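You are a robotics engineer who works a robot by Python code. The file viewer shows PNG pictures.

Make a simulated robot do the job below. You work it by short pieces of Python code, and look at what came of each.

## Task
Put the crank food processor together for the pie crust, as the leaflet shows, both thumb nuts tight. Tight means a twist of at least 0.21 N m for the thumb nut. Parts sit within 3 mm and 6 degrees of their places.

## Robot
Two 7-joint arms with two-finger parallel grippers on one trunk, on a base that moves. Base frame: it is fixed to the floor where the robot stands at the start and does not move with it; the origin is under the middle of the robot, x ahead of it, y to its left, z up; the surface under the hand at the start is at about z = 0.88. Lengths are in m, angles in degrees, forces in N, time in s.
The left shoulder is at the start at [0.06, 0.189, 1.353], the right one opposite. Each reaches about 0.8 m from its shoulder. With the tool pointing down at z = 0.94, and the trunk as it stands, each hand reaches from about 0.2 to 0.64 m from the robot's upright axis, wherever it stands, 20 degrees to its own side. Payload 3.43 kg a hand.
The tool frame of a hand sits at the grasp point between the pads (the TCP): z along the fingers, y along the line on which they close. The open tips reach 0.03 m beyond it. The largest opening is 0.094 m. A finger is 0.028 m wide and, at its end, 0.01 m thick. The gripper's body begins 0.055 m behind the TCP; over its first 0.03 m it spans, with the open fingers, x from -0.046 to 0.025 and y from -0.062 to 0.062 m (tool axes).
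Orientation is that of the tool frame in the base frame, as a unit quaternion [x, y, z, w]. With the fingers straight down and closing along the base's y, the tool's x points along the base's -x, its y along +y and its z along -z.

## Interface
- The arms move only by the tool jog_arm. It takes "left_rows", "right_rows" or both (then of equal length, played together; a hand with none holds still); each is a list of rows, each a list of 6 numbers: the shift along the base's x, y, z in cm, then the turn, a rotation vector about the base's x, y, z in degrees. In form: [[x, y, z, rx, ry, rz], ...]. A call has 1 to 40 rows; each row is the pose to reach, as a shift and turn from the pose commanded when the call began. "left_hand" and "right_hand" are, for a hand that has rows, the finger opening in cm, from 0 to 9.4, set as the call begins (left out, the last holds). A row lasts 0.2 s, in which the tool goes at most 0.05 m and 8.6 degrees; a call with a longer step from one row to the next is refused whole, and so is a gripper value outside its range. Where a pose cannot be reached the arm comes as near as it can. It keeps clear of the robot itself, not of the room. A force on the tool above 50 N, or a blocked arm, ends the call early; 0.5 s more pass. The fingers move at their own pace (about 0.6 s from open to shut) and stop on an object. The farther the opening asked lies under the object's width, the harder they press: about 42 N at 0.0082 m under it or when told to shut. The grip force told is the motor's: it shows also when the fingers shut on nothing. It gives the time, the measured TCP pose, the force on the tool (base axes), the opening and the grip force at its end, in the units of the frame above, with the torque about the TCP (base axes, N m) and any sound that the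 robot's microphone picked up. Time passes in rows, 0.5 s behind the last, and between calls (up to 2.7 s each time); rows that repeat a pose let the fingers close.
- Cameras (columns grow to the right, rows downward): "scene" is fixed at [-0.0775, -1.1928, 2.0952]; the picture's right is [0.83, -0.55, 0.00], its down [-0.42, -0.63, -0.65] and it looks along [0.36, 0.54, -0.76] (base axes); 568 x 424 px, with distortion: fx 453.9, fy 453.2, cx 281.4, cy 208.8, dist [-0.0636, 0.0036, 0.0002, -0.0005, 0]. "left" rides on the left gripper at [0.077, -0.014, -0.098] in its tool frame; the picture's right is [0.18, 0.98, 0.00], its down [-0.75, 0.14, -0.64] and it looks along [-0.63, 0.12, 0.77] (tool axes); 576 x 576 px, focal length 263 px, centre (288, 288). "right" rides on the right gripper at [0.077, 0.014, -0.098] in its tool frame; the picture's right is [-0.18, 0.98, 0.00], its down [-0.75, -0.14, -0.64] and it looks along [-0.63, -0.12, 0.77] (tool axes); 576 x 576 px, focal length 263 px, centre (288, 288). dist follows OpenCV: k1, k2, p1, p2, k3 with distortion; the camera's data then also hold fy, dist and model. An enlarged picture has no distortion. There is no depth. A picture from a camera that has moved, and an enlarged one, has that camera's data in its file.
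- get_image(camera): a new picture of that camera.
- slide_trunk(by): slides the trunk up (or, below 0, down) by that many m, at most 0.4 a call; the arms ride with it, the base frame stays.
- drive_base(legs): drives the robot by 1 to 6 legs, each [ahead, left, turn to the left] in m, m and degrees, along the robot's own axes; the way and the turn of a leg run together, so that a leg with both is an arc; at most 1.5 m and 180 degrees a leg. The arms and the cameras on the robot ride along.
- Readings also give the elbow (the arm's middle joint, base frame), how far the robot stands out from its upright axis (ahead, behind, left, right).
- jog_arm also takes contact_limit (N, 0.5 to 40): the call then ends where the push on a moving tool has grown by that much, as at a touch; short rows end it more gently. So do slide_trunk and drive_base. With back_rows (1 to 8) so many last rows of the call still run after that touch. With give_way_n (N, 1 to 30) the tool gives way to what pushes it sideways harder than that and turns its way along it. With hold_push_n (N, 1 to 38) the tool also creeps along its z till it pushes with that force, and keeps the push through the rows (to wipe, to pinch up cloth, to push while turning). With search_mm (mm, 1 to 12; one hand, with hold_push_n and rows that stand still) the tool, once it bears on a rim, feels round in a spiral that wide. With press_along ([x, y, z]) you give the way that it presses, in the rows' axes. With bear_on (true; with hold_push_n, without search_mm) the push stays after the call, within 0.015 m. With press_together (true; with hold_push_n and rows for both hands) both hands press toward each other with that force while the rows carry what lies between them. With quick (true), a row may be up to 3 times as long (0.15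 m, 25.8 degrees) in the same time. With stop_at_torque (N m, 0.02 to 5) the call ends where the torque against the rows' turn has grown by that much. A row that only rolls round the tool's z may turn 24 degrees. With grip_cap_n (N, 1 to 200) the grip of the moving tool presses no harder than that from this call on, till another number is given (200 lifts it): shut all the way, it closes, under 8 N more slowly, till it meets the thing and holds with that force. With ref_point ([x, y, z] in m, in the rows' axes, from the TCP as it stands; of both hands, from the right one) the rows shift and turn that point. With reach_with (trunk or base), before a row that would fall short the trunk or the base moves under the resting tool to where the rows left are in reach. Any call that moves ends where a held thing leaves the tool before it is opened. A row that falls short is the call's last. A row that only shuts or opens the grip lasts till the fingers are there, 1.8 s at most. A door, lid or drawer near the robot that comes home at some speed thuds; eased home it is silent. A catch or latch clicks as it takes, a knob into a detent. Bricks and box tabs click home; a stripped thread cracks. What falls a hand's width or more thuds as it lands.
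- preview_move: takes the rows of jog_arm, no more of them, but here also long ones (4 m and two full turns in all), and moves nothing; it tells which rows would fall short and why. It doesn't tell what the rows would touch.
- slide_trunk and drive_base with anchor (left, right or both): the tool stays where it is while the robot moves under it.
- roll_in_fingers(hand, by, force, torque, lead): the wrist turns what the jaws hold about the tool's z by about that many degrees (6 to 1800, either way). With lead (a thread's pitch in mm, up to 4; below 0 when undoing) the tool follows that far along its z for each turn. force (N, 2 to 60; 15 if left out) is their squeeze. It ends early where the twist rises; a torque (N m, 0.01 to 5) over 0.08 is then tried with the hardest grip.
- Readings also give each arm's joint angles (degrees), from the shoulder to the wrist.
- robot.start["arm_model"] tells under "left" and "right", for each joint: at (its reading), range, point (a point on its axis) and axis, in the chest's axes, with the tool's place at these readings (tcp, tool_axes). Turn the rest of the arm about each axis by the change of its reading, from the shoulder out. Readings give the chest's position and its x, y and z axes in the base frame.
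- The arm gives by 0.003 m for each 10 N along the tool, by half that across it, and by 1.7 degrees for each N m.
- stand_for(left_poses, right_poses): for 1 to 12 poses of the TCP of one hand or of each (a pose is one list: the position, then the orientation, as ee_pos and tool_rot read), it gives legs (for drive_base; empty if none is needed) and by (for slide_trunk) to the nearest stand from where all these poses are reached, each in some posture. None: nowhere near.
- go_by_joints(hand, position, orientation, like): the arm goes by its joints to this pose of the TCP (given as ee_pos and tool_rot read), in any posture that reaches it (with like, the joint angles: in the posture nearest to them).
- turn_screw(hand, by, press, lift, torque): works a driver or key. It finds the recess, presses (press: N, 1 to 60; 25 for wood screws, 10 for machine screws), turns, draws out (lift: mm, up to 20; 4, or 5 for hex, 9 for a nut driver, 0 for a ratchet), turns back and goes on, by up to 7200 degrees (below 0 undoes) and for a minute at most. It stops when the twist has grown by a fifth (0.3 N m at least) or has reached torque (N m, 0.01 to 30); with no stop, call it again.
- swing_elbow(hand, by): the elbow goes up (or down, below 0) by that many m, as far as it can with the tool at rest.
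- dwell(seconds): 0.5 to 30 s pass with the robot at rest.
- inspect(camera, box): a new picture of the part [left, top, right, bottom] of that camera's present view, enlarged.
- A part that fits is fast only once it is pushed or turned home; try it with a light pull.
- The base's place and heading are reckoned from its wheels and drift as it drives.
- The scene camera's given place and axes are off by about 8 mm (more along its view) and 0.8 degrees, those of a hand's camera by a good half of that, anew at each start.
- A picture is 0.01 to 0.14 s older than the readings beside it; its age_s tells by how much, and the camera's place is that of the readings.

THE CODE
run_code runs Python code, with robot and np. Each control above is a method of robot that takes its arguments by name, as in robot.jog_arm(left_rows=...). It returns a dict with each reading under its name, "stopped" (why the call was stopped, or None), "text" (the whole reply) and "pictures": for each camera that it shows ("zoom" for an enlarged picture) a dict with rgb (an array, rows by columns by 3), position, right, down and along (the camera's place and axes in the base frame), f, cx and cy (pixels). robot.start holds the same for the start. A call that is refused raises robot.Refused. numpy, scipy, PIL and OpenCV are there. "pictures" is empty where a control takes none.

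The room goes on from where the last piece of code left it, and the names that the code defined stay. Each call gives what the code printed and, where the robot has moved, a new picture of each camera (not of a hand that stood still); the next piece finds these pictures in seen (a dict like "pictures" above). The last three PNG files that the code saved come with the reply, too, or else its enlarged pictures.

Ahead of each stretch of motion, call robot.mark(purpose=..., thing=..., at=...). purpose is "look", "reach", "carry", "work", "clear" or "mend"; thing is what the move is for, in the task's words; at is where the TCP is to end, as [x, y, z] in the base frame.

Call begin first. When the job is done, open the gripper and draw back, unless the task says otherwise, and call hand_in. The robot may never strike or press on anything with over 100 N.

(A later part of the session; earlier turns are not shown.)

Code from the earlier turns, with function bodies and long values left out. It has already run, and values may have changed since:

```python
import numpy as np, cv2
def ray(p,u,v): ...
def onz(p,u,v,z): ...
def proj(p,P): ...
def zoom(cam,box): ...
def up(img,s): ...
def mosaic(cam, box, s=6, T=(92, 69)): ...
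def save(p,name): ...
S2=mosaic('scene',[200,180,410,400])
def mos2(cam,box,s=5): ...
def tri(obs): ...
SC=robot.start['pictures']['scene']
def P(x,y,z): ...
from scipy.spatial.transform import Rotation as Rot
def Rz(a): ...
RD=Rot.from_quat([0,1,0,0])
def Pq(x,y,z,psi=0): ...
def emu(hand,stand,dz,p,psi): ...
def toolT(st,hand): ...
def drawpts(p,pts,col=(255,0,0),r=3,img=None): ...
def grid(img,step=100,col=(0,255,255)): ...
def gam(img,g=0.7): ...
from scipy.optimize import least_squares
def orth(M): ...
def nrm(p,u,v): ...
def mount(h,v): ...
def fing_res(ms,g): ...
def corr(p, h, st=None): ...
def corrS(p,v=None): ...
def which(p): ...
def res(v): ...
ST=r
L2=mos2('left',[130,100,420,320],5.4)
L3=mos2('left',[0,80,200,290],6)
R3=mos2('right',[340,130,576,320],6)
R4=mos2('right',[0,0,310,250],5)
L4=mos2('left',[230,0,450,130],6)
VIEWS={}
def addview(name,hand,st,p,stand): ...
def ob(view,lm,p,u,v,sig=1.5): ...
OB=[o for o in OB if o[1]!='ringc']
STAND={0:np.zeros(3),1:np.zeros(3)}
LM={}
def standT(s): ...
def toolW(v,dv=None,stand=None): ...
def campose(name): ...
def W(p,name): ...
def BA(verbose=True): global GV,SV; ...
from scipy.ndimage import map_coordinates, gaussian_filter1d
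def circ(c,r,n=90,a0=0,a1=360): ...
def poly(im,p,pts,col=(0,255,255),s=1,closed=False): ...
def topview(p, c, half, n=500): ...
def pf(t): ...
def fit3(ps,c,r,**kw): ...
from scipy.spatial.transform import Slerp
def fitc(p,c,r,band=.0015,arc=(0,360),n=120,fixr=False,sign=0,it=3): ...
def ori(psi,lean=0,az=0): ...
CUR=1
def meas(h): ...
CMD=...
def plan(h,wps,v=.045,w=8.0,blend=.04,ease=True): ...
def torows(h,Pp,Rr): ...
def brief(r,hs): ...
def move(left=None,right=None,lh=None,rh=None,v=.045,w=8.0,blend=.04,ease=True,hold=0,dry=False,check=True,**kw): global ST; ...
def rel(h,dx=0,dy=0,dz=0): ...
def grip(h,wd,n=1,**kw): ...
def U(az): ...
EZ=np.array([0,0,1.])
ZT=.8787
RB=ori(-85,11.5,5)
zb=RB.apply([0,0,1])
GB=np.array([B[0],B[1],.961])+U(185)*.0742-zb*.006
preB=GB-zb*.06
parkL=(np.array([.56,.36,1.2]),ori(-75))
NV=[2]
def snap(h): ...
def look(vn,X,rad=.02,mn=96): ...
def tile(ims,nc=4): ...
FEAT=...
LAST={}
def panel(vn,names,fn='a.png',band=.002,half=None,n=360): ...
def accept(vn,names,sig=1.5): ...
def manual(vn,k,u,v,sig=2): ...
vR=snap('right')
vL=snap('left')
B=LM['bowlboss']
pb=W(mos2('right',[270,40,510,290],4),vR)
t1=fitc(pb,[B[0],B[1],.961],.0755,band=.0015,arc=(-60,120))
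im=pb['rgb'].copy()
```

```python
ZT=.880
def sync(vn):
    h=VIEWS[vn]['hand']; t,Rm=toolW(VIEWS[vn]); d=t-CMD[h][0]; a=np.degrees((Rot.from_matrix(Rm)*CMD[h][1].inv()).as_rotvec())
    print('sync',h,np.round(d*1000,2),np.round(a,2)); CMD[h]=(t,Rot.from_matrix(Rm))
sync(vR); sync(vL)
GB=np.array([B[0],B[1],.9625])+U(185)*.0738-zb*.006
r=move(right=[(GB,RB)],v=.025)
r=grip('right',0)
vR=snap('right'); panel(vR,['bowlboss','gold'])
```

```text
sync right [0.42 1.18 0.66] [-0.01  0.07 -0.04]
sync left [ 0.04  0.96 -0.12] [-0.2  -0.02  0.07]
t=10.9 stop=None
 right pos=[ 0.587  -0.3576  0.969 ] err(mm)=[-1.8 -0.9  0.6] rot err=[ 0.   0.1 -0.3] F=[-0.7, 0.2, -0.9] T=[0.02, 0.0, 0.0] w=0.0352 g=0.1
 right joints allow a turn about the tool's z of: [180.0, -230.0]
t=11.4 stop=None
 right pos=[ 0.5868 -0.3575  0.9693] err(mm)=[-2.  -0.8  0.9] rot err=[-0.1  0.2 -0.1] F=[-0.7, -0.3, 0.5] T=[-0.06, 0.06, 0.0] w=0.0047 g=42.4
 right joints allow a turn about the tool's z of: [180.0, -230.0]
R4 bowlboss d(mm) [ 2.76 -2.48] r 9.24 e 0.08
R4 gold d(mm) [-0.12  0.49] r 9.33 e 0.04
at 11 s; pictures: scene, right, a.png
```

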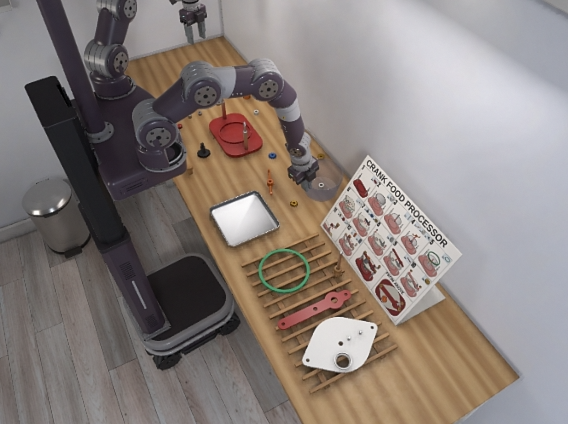

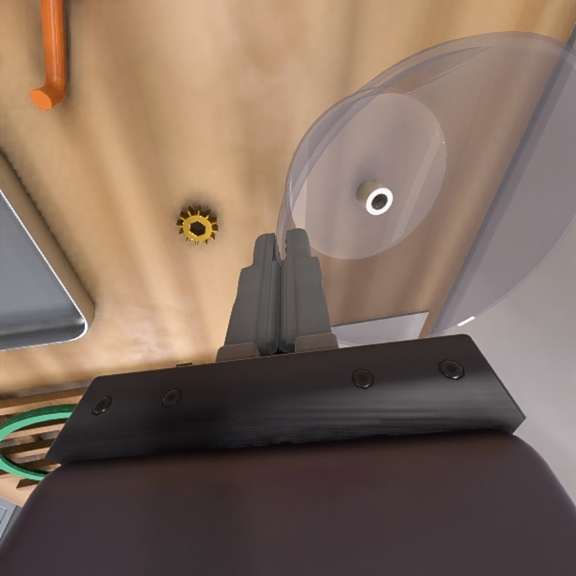

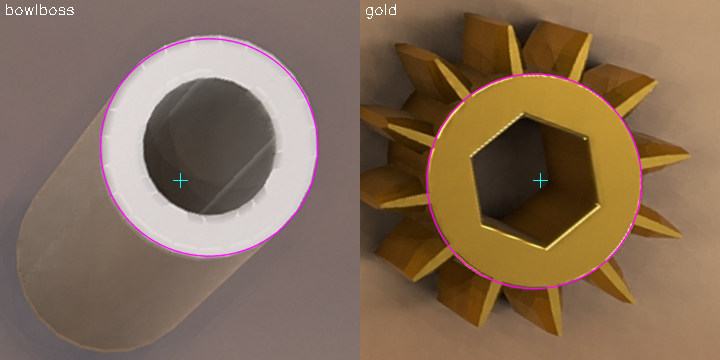

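```python
accept(vR,['gold']); BA(False)
pb=W(mos2('right',[260,20,576,340],4),vR); ps=look('S',[B[0],B[1],.93],.09)
im=pb['rgb'].copy(); poly(im,pb,circ([B[0],B[1],.9625],.0757)); poly(im,pb,circ([B[0],B[1],ZT],.0588)); save(im,'a.png')
im=up(ps['rgb'],2); poly(im,ps,circ([B[0],B[1],.9625],.0757),s=2); poly(im,ps,circ([B[0],B[1],ZT],.0588),s=2);poly(im,ps,circ(B,.009),s=2); save(im,'b.png')
```

```text
at 11 s; pictures: a.png, b.png
```

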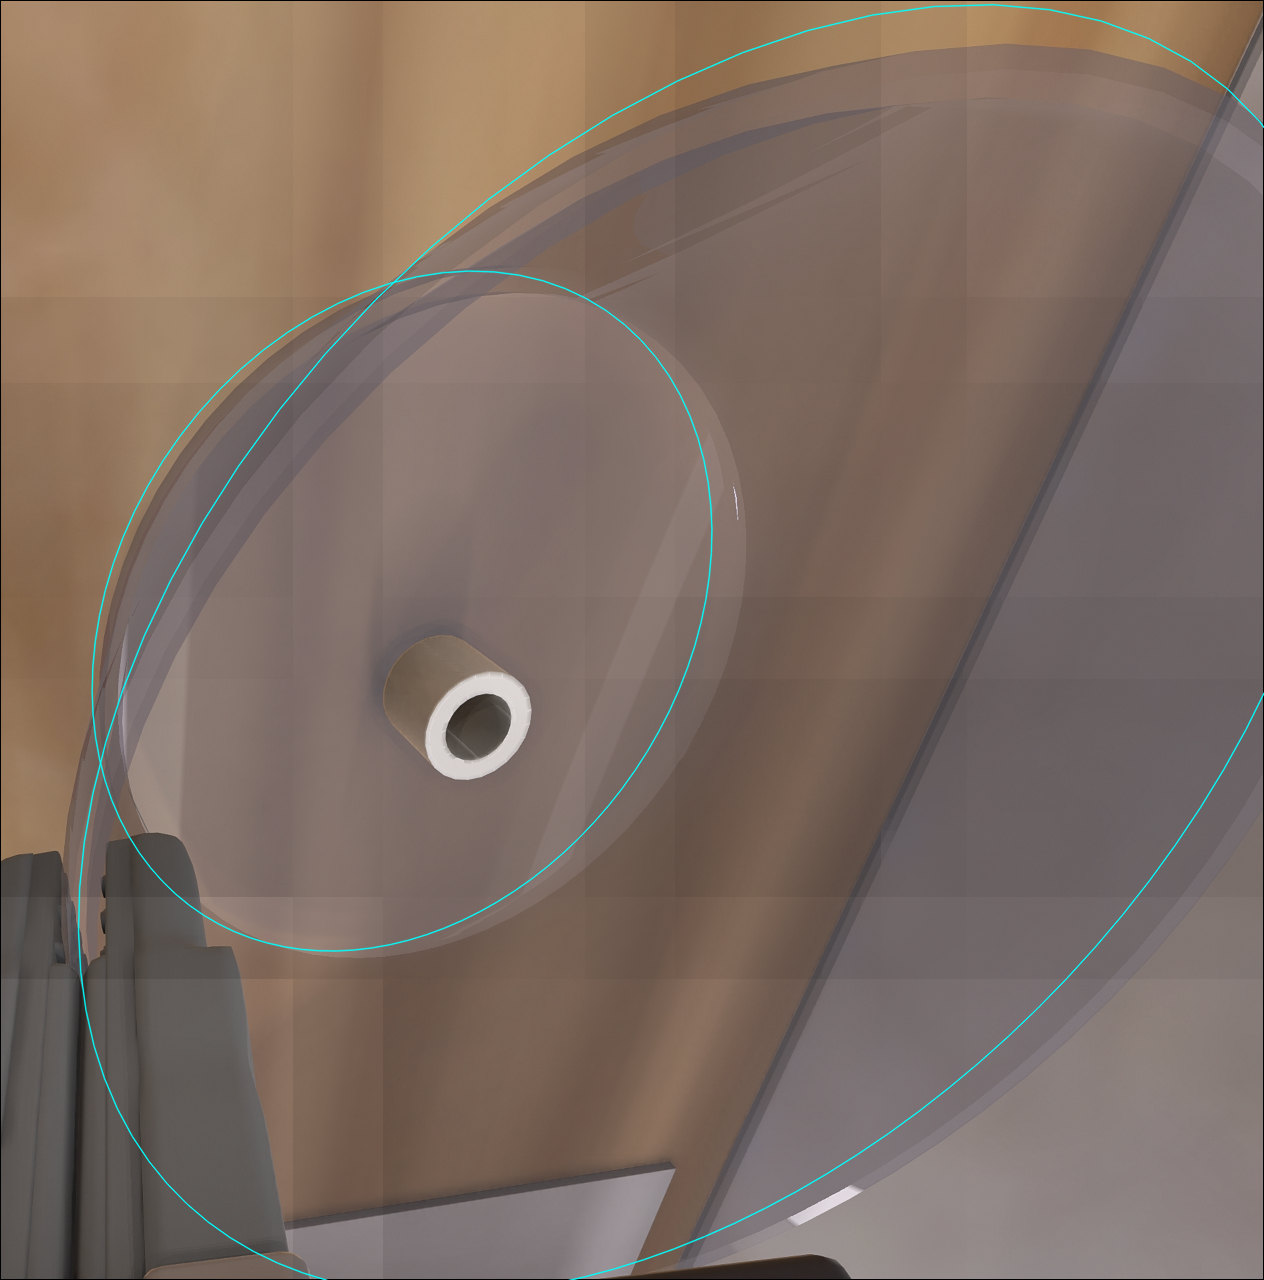

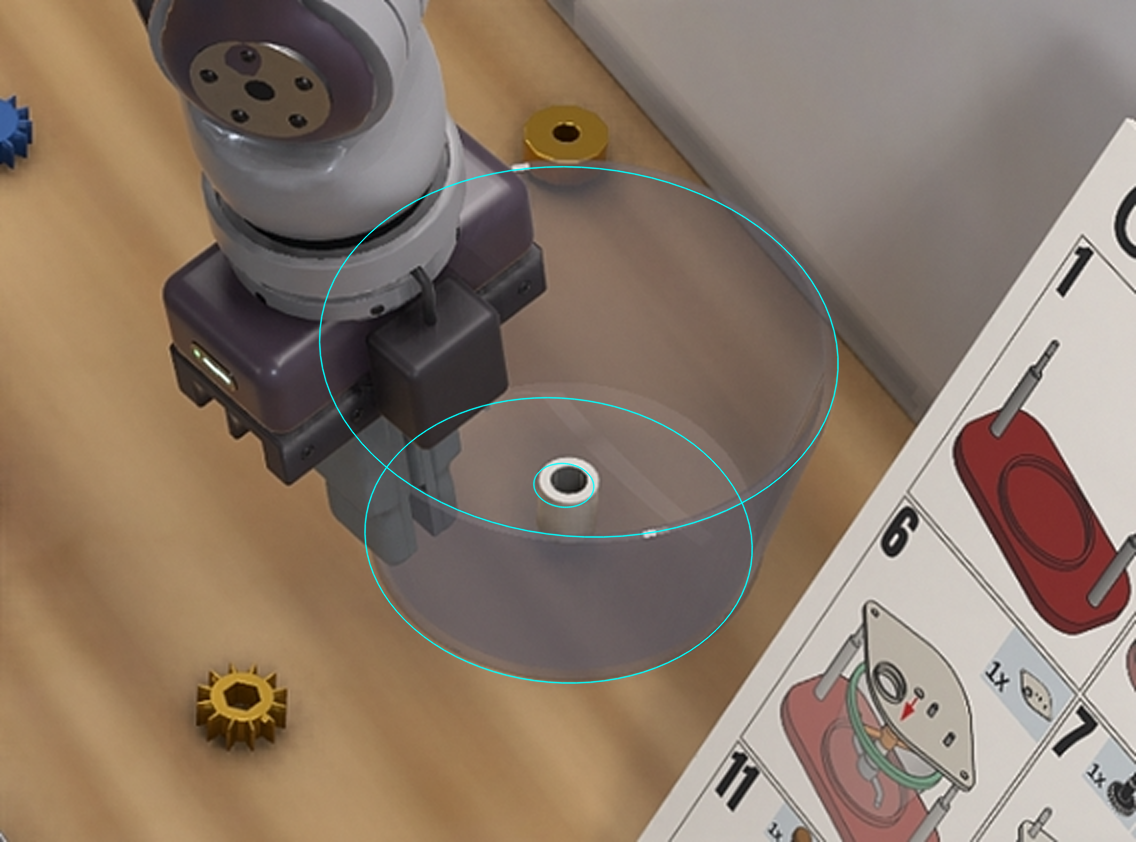

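```python
def edgepts(p,P3,T3,bandpx,sign=0):
    uv=proj(p,P3); t=proj(p,P3+T3*1e-4)-uv; t/=np.linalg.norm(t,axis=1)[:,None]+1e-12; nr=np.c_[t[:,1],-t[:,0]]
    off=np.arange(-bandpx-4,bandpx+4.01,.25); q=uv[:,None]+nr[:,None]*off[None,:,None]-.5
    img=p['rgb'].astype(float); h,w=img.shape[:2]
    v=sum(np.stack([map_coordinates(img[...,i],[(q+t[:,None]*s_)[...,1].ravel(),(q+t[:,None]*s_)[...,0].ravel()],order=1,mode='nearest') for i in range(3)],-1) for s_ in(-1,0,1)).reshape(len(uv),len(off),3)/3
    g=gaussian_filter1d(v,4,axis=1,order=1); m=np.linalg.norm(g,axis=2)
    pk=(m>=np.roll(m,1,1))&(m>=np.roll(m,-1,1))&(np.abs(off)<=bandpx)[None]; m=np.where(pk,m*np.exp(-.5*(off/bandpx)**2),0)
    j=m.argmax(1); wt=m[np.arange(len(uv)),j]
    ok=(uv[:,0]>5)&(uv[:,0]<w-5)&(uv[:,1]>5)&(uv[:,1]<h-5)&(wt>.1)
    return uv+nr*off[j][:,None],nr,ok
def fitpose(items,t0,R0,bands=(.002,.001,.0006),prior=(.005,.1)):
    # items: (picture, centre in part frame, radius, (a0,a1)); returns t,R
    t,R_=np.array(t0,float),R0
    for bd in bands:
        D=[]
        for p,c,r_,arc in items:
            n=int(np.clip((arc[1]-arc[0])/5,8,72)); L=circ(c,r_,n,*arc); a=np.radians(np.linspace(*arc,n)); T=np.c_[-np.sin(a),np.cos(a),0*a]
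            bp=max(2.5,bd*p['f']/np.linalg.norm(t-p['position']))
            e,nr,ok=edgepts(p,t+R_.apply(L),R_.apply(T),bp); D.append((p,L[ok],e[ok],nr[ok]))
        def f(x):
            Rr=Rot.from_rotvec(x[3:])*R_
            return np.concatenate([((proj(p,t+x[:3]+Rr.apply(L))-e)*nr).sum(1) for p,L,e,nr in D]+[x[:3]/prior[0],x[3:5]/prior[1],x[5:]/.001])
        s=least_squares(f,np.zeros(6),loss='cauchy',f_scale=1.5,x_scale=[.001]*3+[.01]*3)
        t=t+s.x[:3]; R_=Rot.from_rotvec(s.x[3:])*R_
    return t,R_,float(np.median(np.abs(s.fun)))
def drawpose(items,t,R_,fn,s=1):
    ims={}
    for p,c,r_,arc in items:
        sc=2 if p['rgb'].shape[0]<600 else 1
        im=ims.setdefault(id(p),up(p['rgb'],sc) if sc>1 else p['rgb'].copy()); poly(im,p,t+R_.apply(circ(c,r_,90,*arc)),s=sc)
    out=[cv2.resize(i,None,fx=750/i.shape[0],fy=750/i.shape[0],interpolation=cv2.INTER_AREA) for i in ims.values()]
    save(np.hstack(out),fn)
def tilt(R_): z=R_.apply([0,0,1]); return np.round(np.degrees(z[:2]),2)
def bowlitems(ph,ps):
    return [(ph,[0,0,.023],.009,(0,360)),(ph,[0,0,.023],.0054,(0,360)),(ph,[0,0,.0825],.0757,(-110,-20)),(ph,[0,0,0],.059,(-90,0)),
            (ps,[0,0,.023],.009,(0,360)),(ps,[0,0,.023],.0054,(0,360)),(ps,[0,0,.0825],.0757,(-60,80)),(ps,[0,0,0],.059,(190,320))]
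it=bowlitems(pb,ps)
t,R_,e=fitpose(it,[B[0]+.003,B[1],ZT+.003],Rot.from_rotvec([0,-.05,0])); print(t,tilt(R_),e); drawpose(it,t,R_,'a.png')
tt,Rt=toolW(VIEWS[vR]); Rt=Rot.from_matrix(Rt)
HELD=(Rt.inv().apply(t-tt),Rt.inv()*R_); print(HELD[0])
```

```text
[ 0.666  -0.3513  0.8833] [-3.48 -0.52] 0.4961012324202582
[-0.0006  0.06    0.0994]
at 11 s; pictures: a.png
```

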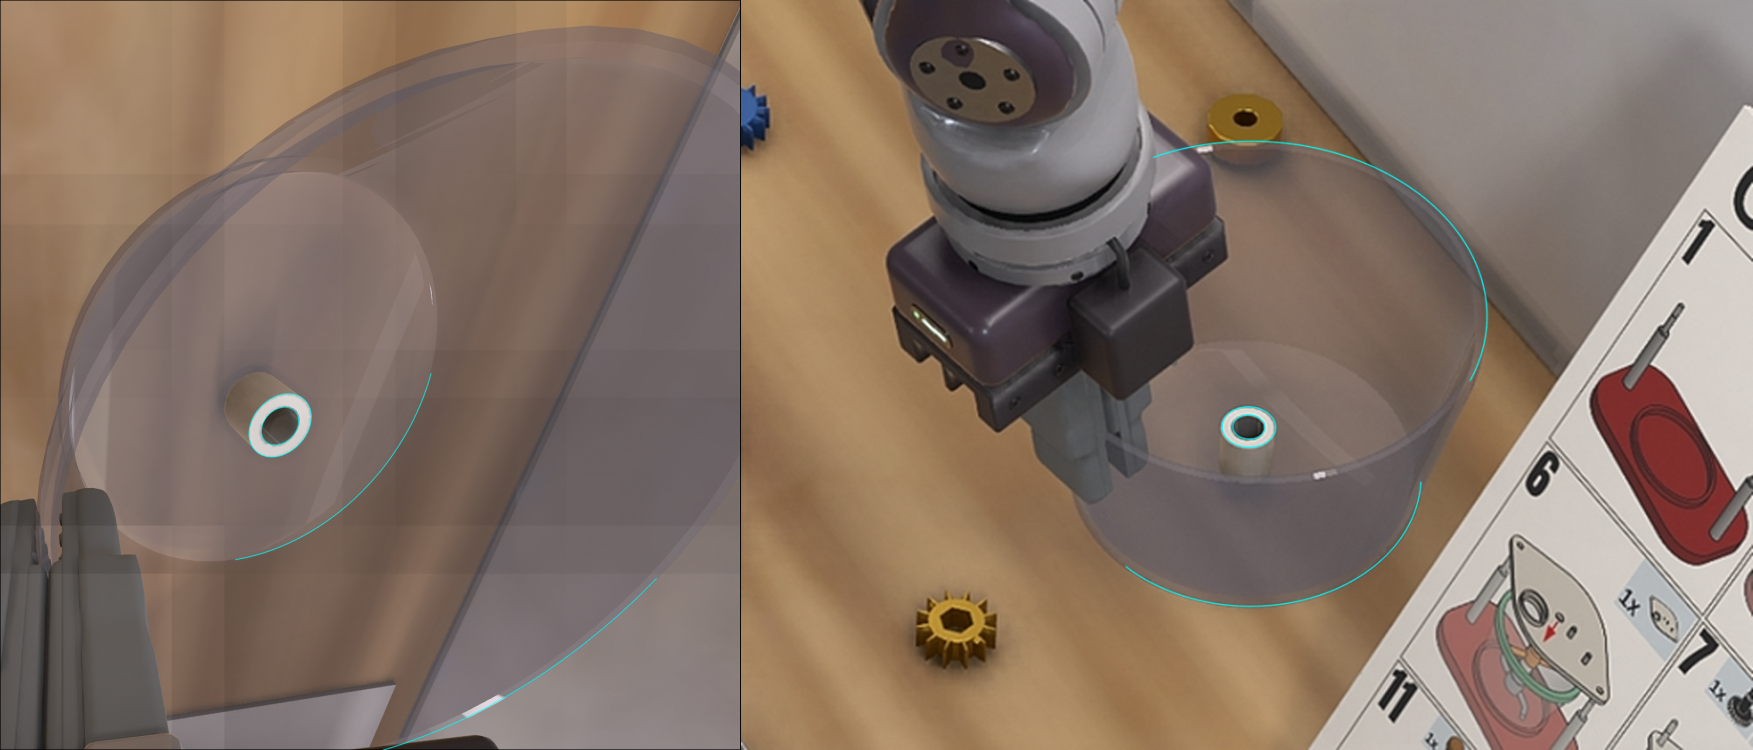

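```python
def toolfor(tp,Rp,H=None):
    H=H or HELD; Rt=Rp*H[1].inv(); return np.array(tp)-Rt.apply(H[0]),Rt
I=Rot.identity()
CT=(LM['stud1']+LM['stud2'])/2; ZB=.8957
sync(vR)
tp,Rp=toolfor([CT[0],CT[1],ZB+.020],I)
wps=[(rel('right',-.01,.01,.10),None,.04),(np.array([.53,-.2,1.135]),Rp,.08),(tp+[0,0,.14],Rp,.04),(tp,Rp)]
move(right=wps,dry=True)
robot.mark(purpose='carry',thing='bowl',at=[float(x) for x in tp-[0,0,.02]])
r=move(right=wps,v=.04)
vR=snap('right'); panel(vR,['stud1','sh1','biggear','blue'],'b.png')
ph=W(mos2('right',[260,20,576,340],4),vR); ps=look('S',[CT[0],CT[1],.95],.10)
save(ph,'c.png'); save(up(ps['rgb'],2),'a.png')
```

```text
sync right [-0.92 -0.65  0.53] [-0.1   0.15 -0.06]
17 rows every row is in reach
t=15.5 stop=None
 right pos=[0.4795 0.0706 1.006 ] err(mm)=[ 0.8 -0.5  0. ] rot err=[-0.1 -0.   0. ] F=[0.9, 0.0, -1.4] T=[-0.03, 0.12, 0.01] w=0.0045 g=42.2
 right joints allow a turn about the tool's z of: [20.0, -320.0]
R5 stud1 d(mm) [ 0.6  -0.28] r 2.97 e 0.09
R5 sh1 d(mm) [-0.33 -1.82] r 7.96 e 0.11
R5 biggear d(mm) [-0.88 -1.26] r 5.02 e 0.08
R5 blue d(mm) [ 0.88 -1.56] r 4.25 e 0.0
at 15 s; pictures: scene, right, b.png, c.png, a.png
```

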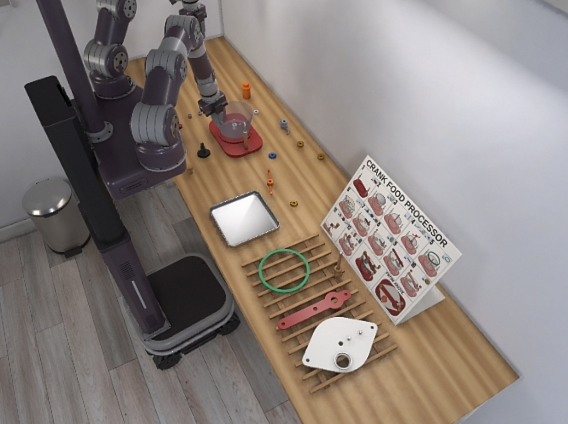

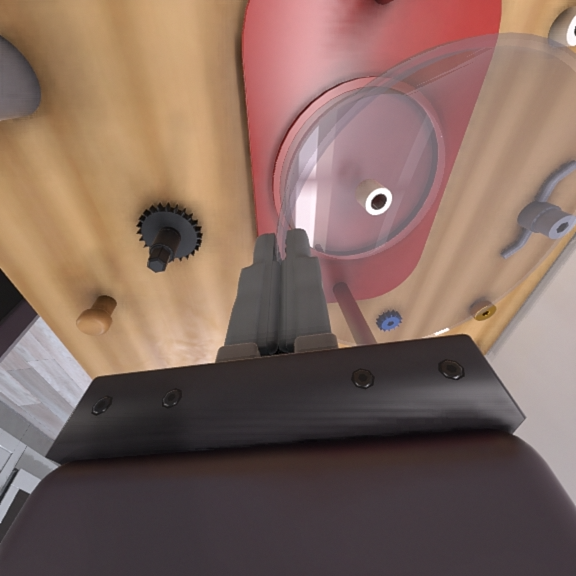

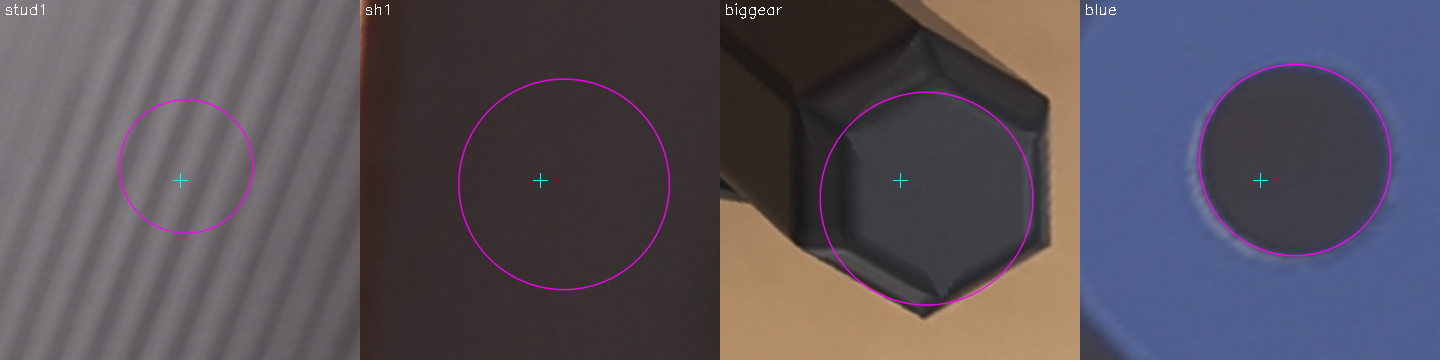

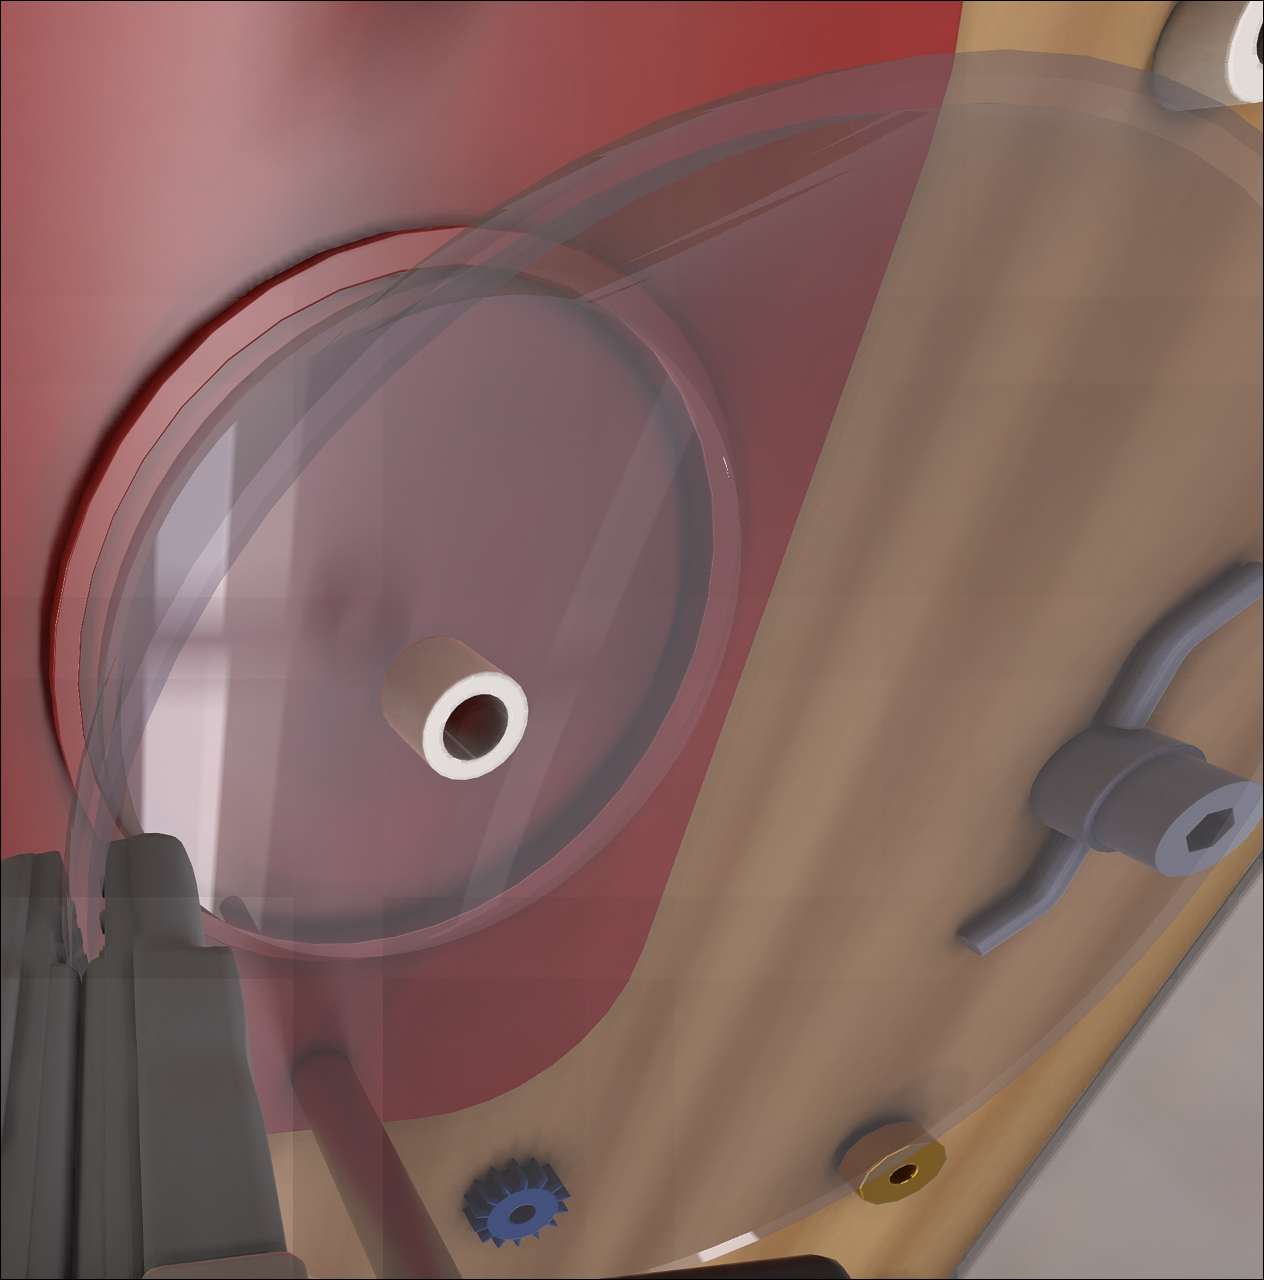

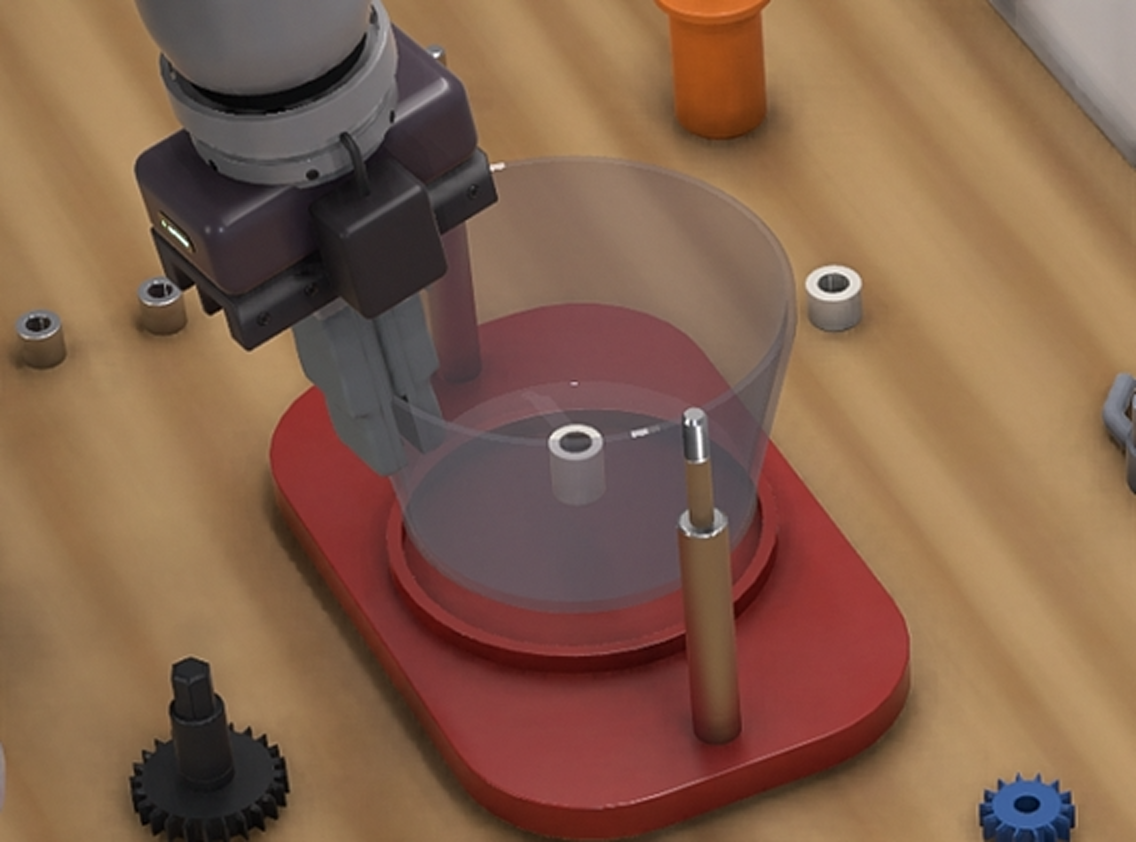

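```python
accept(vR,['blue']); manual(vR,'biggear',941,190)
ob(vR,'nut1',ph,903,1173); ob(vR,'greyblade',ph,1211,830)
BA(); print(VIEWS[vR]['dv']*1000)
ph=W(ph,vR); ps=W(ps,'S'); CT=(LM['stud1']+LM['stud2'])/2
it=[(ph,[0,0,.023],.009,(0,360)),(ph,[0,0,.023],.0054,(0,360)),(ph,[0,0,.0825],.0757,(-100,-30)),
    (ps,[0,0,.023],.009,(0,360)),(ps,[0,0,.023],.0054,(0,360)),(ps,[0,0,.0825],.0757,(-40,80)),(ps,[0,0,0],.059,(180,270))]
t,R_,e=fitpose(it,[CT[0],CT[1],ZB+.02],I); print('bowl',t,tilt(R_),e); drawpose(it,t,R_,'a.png')
it2=[(ph,[0,0,0],.061,(90,220)),(ph,[0,0,0],.0656,(-100,30)),(ps,[0,0,0],.061,(170,260)),(ps,[0,0,0],.0656,(170,260))]
t2,R2_,e=fitpose(it2,[CT[0],CT[1],.9037],I,prior=(.005,.001)); print('seat',t2,tilt(R2_),e,CT); drawpose(it2,t2,R2_,'b.png')
```

```text
rms 0.56 worst [('S', 'stud2', 2.4), ('L0', 'greyblade', 1.7), ('S', 'tube', 1.2), ('S', 'crankhex', 1.1)]
left [ 0.0836 -0.0165 -0.1041] [-0.2389  0.1843 -0.2446]
right [ 0.076   0.0149 -0.0941] [ 0.4731  0.3208 -0.0003]
stands {0: array([ 0.0006, -0.0009, -0.001 ]), 1: array([0., 0., 0.])} tip [ 0.0137  0.0006 -0.    ]
[-0.1541  0.6623 -0.3561  0.1546 -0.0827 -0.2363]
bowl [0.5522 0.0773 0.9162] [ 0.27 -0.29] 0.4915381869525205
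seat [0.5512 0.0763 0.9045] [-0.65  0.08] 0.27408532724889406 [0.5514 0.0762 1.0268]
at 15 s; pictures: a.png, b.png
```

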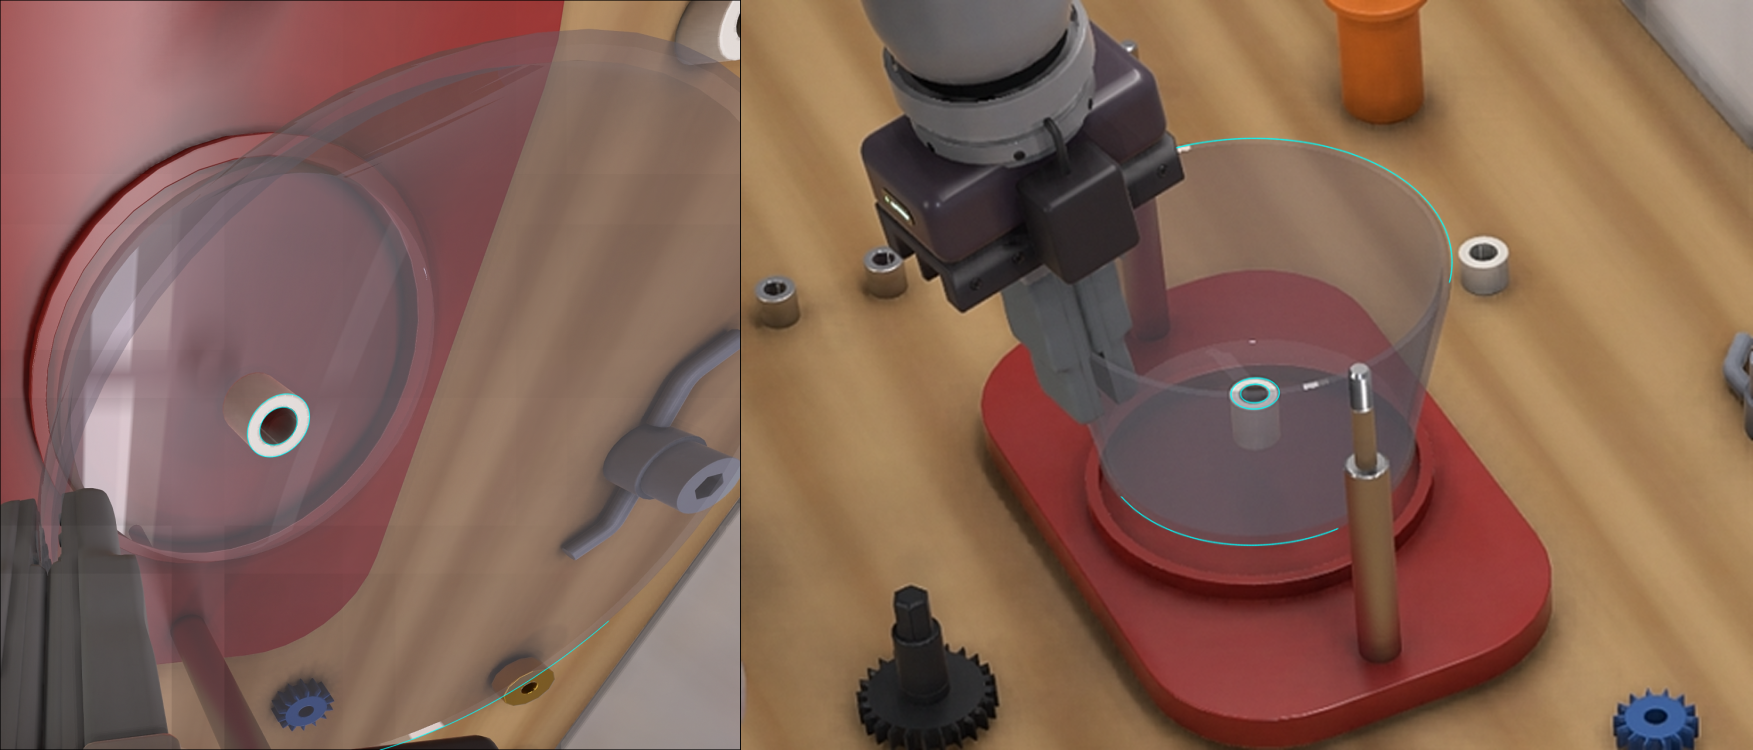

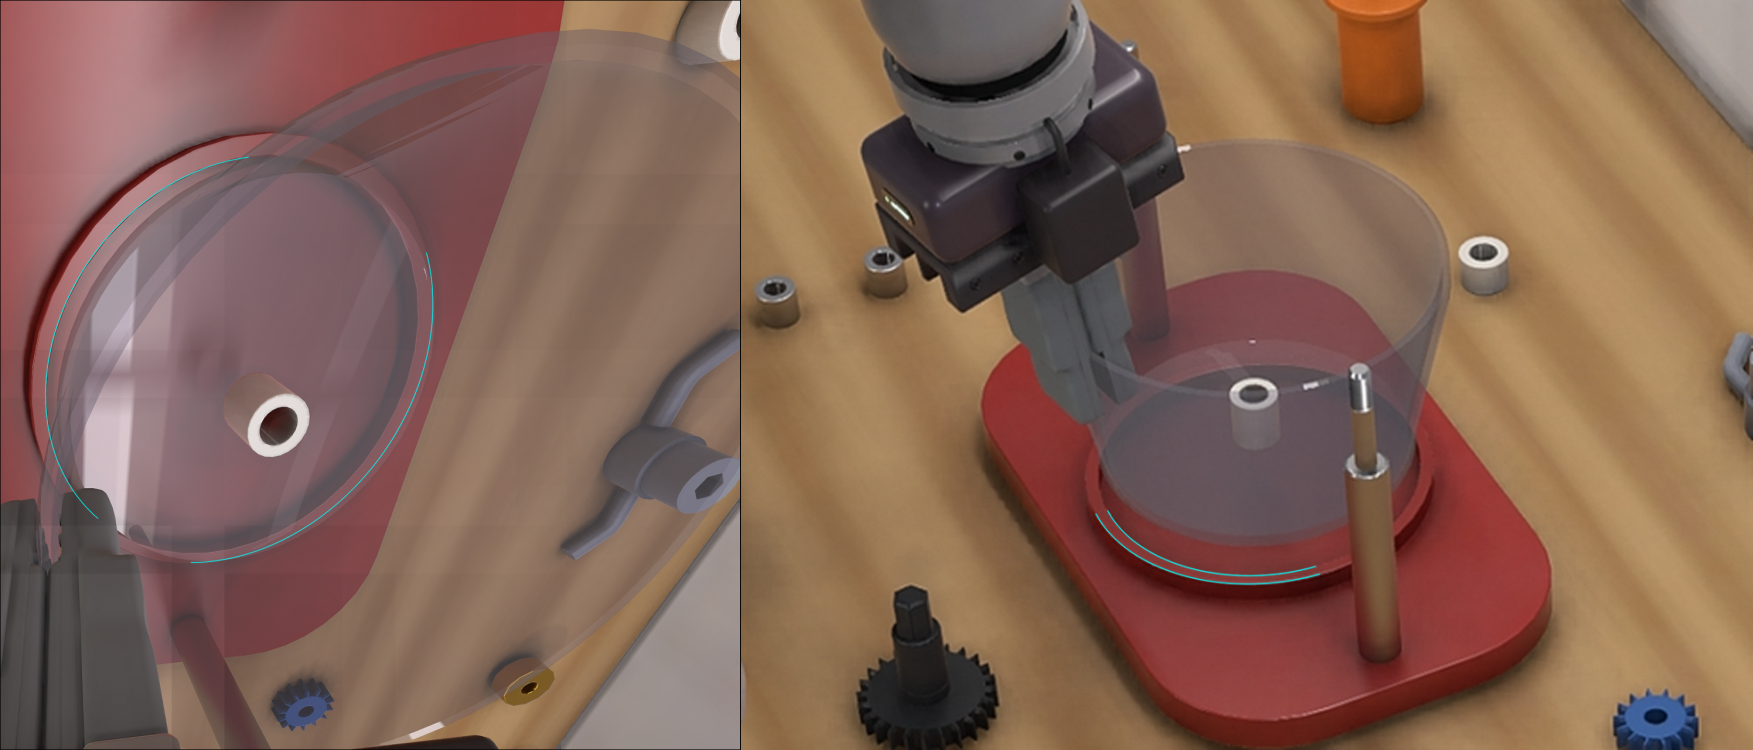

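```python
ZB=.8963; ZT=.8806
d=np.array([CT[0]-t[0],CT[1]-t[1],0])
r=move(right=[(rel('right',d[0],d[1],-.006),None,.002),(rel('right',d[0],d[1],ZB-t[2]-.002),None)],v=.004,contact_limit=4)
vR=snap('right'); panel(vR,['biggear','blue'],'b.png')
ph=W(mos2('right',[260,20,576,340],4),vR); ps=look('S',[CT[0],CT[1],.95],.10)
it=[(ph,[0,0,.023],.009,(0,360)),(ph,[0,0,.023],.0054,(0,360)),(ph,[0,0,.0825],.0757,(-100,-30)),
    (ps,[0,0,.023],.009,(0,360)),(ps,[0,0,.023],.0054,(0,360)),(ps,[0,0,.0825],.0757,(-40,80))]
t,R_,e=fitpose(it,[CT[0],CT[1],ZB],I); print('bowl',t,tilt(R_),e); drawpose(it,t,R_,'a.png')
```

```text
t=17.5 stop=stopped in row 7 (right hand): the force on the tool changed by as much as was asked; the commanded pose now lies on the row's line, as far along as the tool got
 right pos=[0.4777 0.0708 0.9884] err(mm)=[-0.2  0.8  4.4] rot err=[-0.2 -0.4 -0. ] F=[0.5, 0.3, -1.6] T=[0.03, 0.08, 0.01] w=0.0045 g=41.5
 right joints allow a turn about the tool's z of: [20.0, -320.0] | stopped in row 7 (right hand): the force on the tool changed by as much as was asked; the commanded pose now lies on the row's line, as far along as the tool got
R6 biggear d(mm) [-0.09 -0.8 ] r 4.94 e 0.08
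R6 blue d(mm) [-0.05 -0.18] r 4.23 e 0.0
bowl [0.5511 0.0767 0.8983] [ 0.24 -0.47] 0.060821689538250734
at 17 s; pictures: scene, right, b.png, a.png
```

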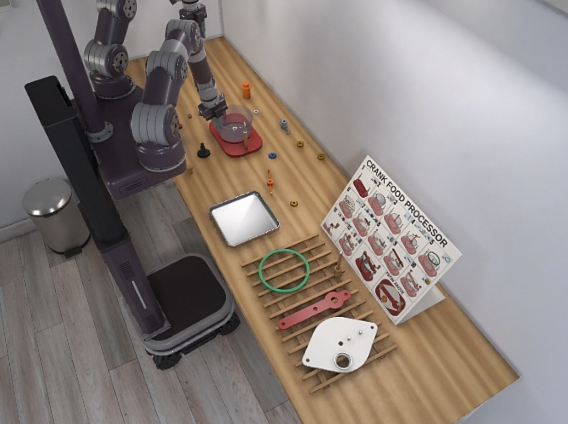

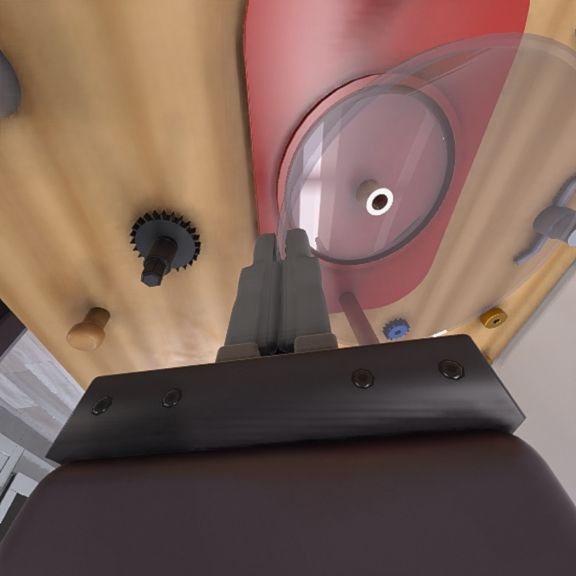

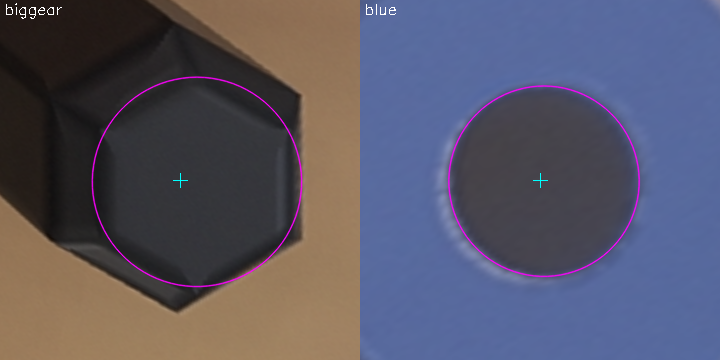

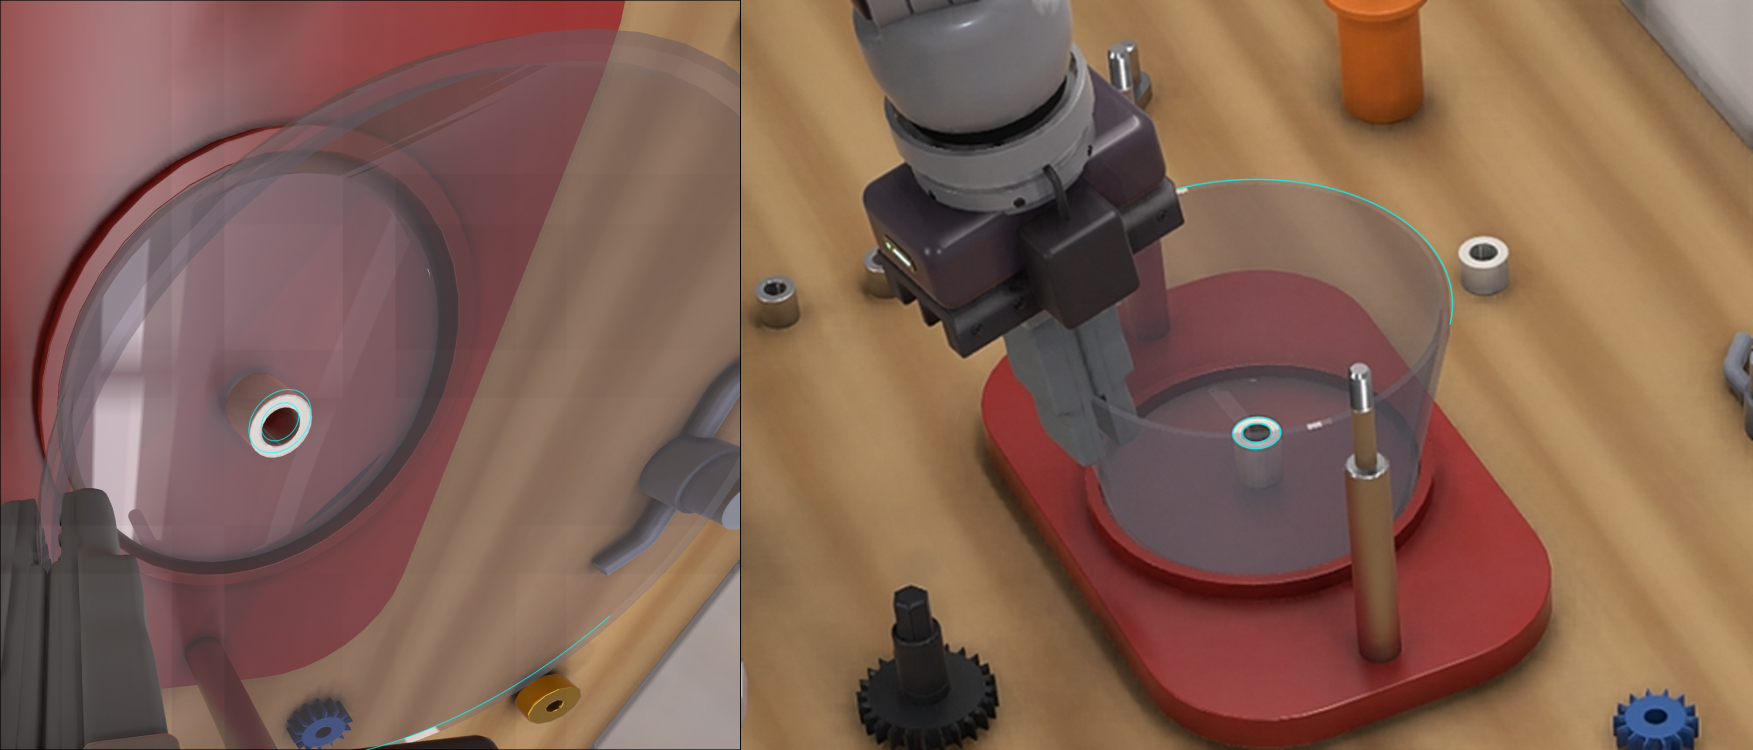

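```python
def move(left=None,right=None,lh=None,rh=None,v=.045,w=8.0,blend=.04,ease=True,hold=0,dry=False,check=True,**kw):
    global ST
    pl={h:plan(h,x,v,w,blend,ease) for h,x in(('left',left),('right',right)) if x is not None}
    rows={h:torows(h,*pl[h]) for h in pl}; n=max(len(x) for x in rows.values())+hold
    a={h+'_rows':[[float(c) for c in row] for row in x+[x[-1]]*(n-len(x))] for h,x in rows.items()}
    if check or dry:
        t=robot.preview_move(**a)['text']
        if dry: print(n,'rows',t); return
        if 'would fall short: row' in t: raise Exception(t)
    if lh is not None: a['left_hand']=lh
    if rh is not None: a['right_hand']=rh
    old=dict(CMD)
    r=robot.jog_arm(**a,**kw); ST=r
    for h in pl:
        CMD[h]=(pl[h][0][-1].copy(),pl[h][1][-1])
        if "on the row's line" in r['text']:
            Pp=np.vstack([old[h][0],pl[h][0]]); Rr=Rot.concatenate([old[h][1],pl[h][1]]); u=np.linspace(0,len(Pp)-1,400)
            Q=np.stack([np.interp(u,np.arange(len(Pp)),Pp[:,j]) for j in range(3)],1); RQ=Slerp(np.arange(len(Pp)),Rr)(u); mp,mr=meas(h)
            j=np.argmin((np.linalg.norm(Q-mp,axis=1)/.0007)**2+((RQ*mr.inv()).magnitude()/.004)**2); CMD[h]=(Q[j],RQ[j])
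    brief(r,pl)
    if 'commanded pose is now' in r['text'] or any(k in kw for k in('hold_push_n','give_way_n')):
        for h in pl: CMD[h]=meas(h)
    return r
def brief(r,hs):
    s=f"t={r.get('clock')}"
    for h in hs:
        p,R_=meas(h); e=np.degrees((R_*CMD[h][1].inv()).as_rotvec())
        s+=f" {h} pos={p} err(mm)={np.round((p-CMD[h][0])*1000,1)} rot err={np.round(e,1)} F={r[h+'_ft_force']} T={r[h+'_wrist_torque']} w={r[h+'_width']} g={r[h+'_gripper_force']}\n"
    known=('clock','left_','right_','trunk travel','robot x','stands out','chest ','stops so far','left joints allow','right joints allow')
    ex=[l for l in r['text'].split('\n') if not l.startswith(known)]
    print(s+('  '+' | '.join(ex) if ex else ''),end='\n' if ex else '')
CMD['right']=(np.array([CMD['right'][0][0],CMD['right'][0][1],.9884]),CMD['right'][1])
r=move(right=[(rel('right',0,0,-.002),None)],hold=2)
```

```text
t=18.1 right pos=[0.4771 0.0719 0.9876] err(mm)=[-0.8  1.9  1.2] rot err=[-0.4 -0.5 -0.1] F=[0.3, -1.2, 4.7] T=[-0.15, -0.09, -0.01] w=0.0045 g=41.5
at 18 s; pictures: scene
```

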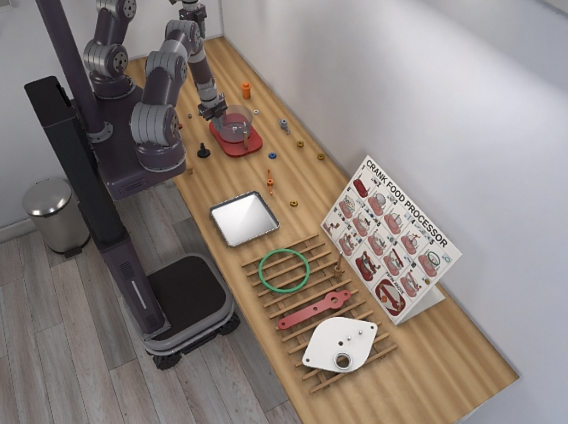

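```python
def tvshow(items,fn,n=480):
    ims=[]
    for p,X,hf,lab in items:
        tv=topview(p,X,hf,n); im=tv['rgb']; cv2.drawMarker(im,(n//2,n//2),(0,255,255),0,12,1); cv2.putText(im,lab,(4,14),0,.5,(255,255,255),1); ims.append(im)
    save(tile(ims,3),fn)
def polyfit(p,c,r,N=6,a0=None,band=.0008,fixr=False):
    # regular polygon, r = apothem ; returns centre, apothem, azimuth of a flat's normal
    c=np.array(c,float); tv=topview(p,c,r*2.2,400); g=cv2.GaussianBlur(tv['rgb'].astype(np.float32),(0,0),1.5)
    gx,gy=cv2.Sobel(g,-1,1,0),cv2.Sobel(g,-1,0,1)
    def sc(x):
        tot=0
        for k in range(N):
            a=x[3]+2*np.pi*k/N; nn=np.array([np.cos(a),np.sin(a),0]); tt=np.array([-nn[1],nn[0],0])
            rr=r if fixr else x[2]
            Pn=np.r_[x[:2],c[2]]+nn*rr+np.linspace(-.75,.75,15)[:,None]*tt*rr*np.tan(np.pi/N); uv=proj(tv,Pn)-.5
            gg=np.stack([map_coordinates(-nn[1]*gx[...,i]-nn[0]*gy[...,i],[uv[:,1],uv[:,0]],order=1) for i in range(3)],1)
            tot+=np.sqrt(np.linalg.norm(gg,axis=1)).mean()
        return -tot
    from scipy.optimize import minimize
    cand=[np.array([c[0]+dx,c[1]+dy,r,a]) for dx in np.linspace(-band,band,5) for dy in np.linspace(-band,band,5) for a in (np.radians(np.arange(0,360/N,6)) if a0 is None else [np.radians(a0)])]
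    cand.sort(key=sc); S_=np.array([.0003,.0003,.0002,.05]); best=None
    for x0 in cand[:3]:
        s=minimize(lambda u:sc(x0+u*S_),np.zeros(4),method='Nelder-Mead',options=dict(initial_simplex=np.vstack([np.zeros(4),np.eye(4)]),xatol=.01,fatol=.001))
        if best is None or s.fun<best[0]: best=(s.fun,x0+s.x*S_)
    x=best[1]; rr=r if fixr else x[2]; a=x[3]+np.pi/N+2*np.pi*np.arange(N+1)/N
    poly(tv['rgb'],tv,np.c_[x[0]+rr/np.cos(np.pi/N)*np.cos(a),x[1]+rr/np.cos(np.pi/N)*np.sin(a),np.full(N+1,c[2])],(255,0,255))
    return np.r_[x[:2],c[2]],rr,np.degrees(x[3])%(360/N),tv['rgb']
L2w,L3w,R3w,R4w,S2w=W(L2,'L1'),W(L3,'L1'),W(R3,'R1'),W(R4,'R1'),W(S2,'S')
ims=[]
for nm,p,k,r_ in(('grey',L2w,'greyblade',.0046),('orange',R3w,'orange',.0046),('gold',R3w,'gold',.0046),('crank',L2w,'crankhex',.0061),('big',W(L4,'L1'),'biggear',.0056)):
    c,rr,a,im=polyfit(p,LM[k],r_); print(nm,c,round(rr*1000,2),round(a,1)); ims.append(im)
save(tile(ims,5),'a.png')
tvshow([(L2w,np.r_[LM['greyblade'][:2],ZT+.004],.06,'grey arms'),(R3w,np.r_[LM['orange'][:2],ZT+.004],.07,'orange'),(R4w,LM['shafttop'],.008,'shaft')],'b.png')
print(LM['shafttop'],LM['greyblade'],LM['orange'],np.degrees(np.arctan2(*(LM['orange_tip']-LM['orange_tip2'])[1::-1])))
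```

```text
grey [0.7473 0.0143 0.9129] 4.83 36.8
orange [ 0.5252 -0.227   0.8967] 4.97 1.8
gold [ 0.5429 -0.3556  0.8889] 5.09 39.1
crank [0.5956 0.3055 0.8866] 6.47 39.1
big [0.3953 0.0525 0.9343] 5.94 30.0
[ 0.4898 -0.6697  1.0064] [0.7471 0.0145 0.9129] [ 0.5248 -0.2272  0.8967] 61.726222878938046
at 18 s; pictures: a.png, b.png
```

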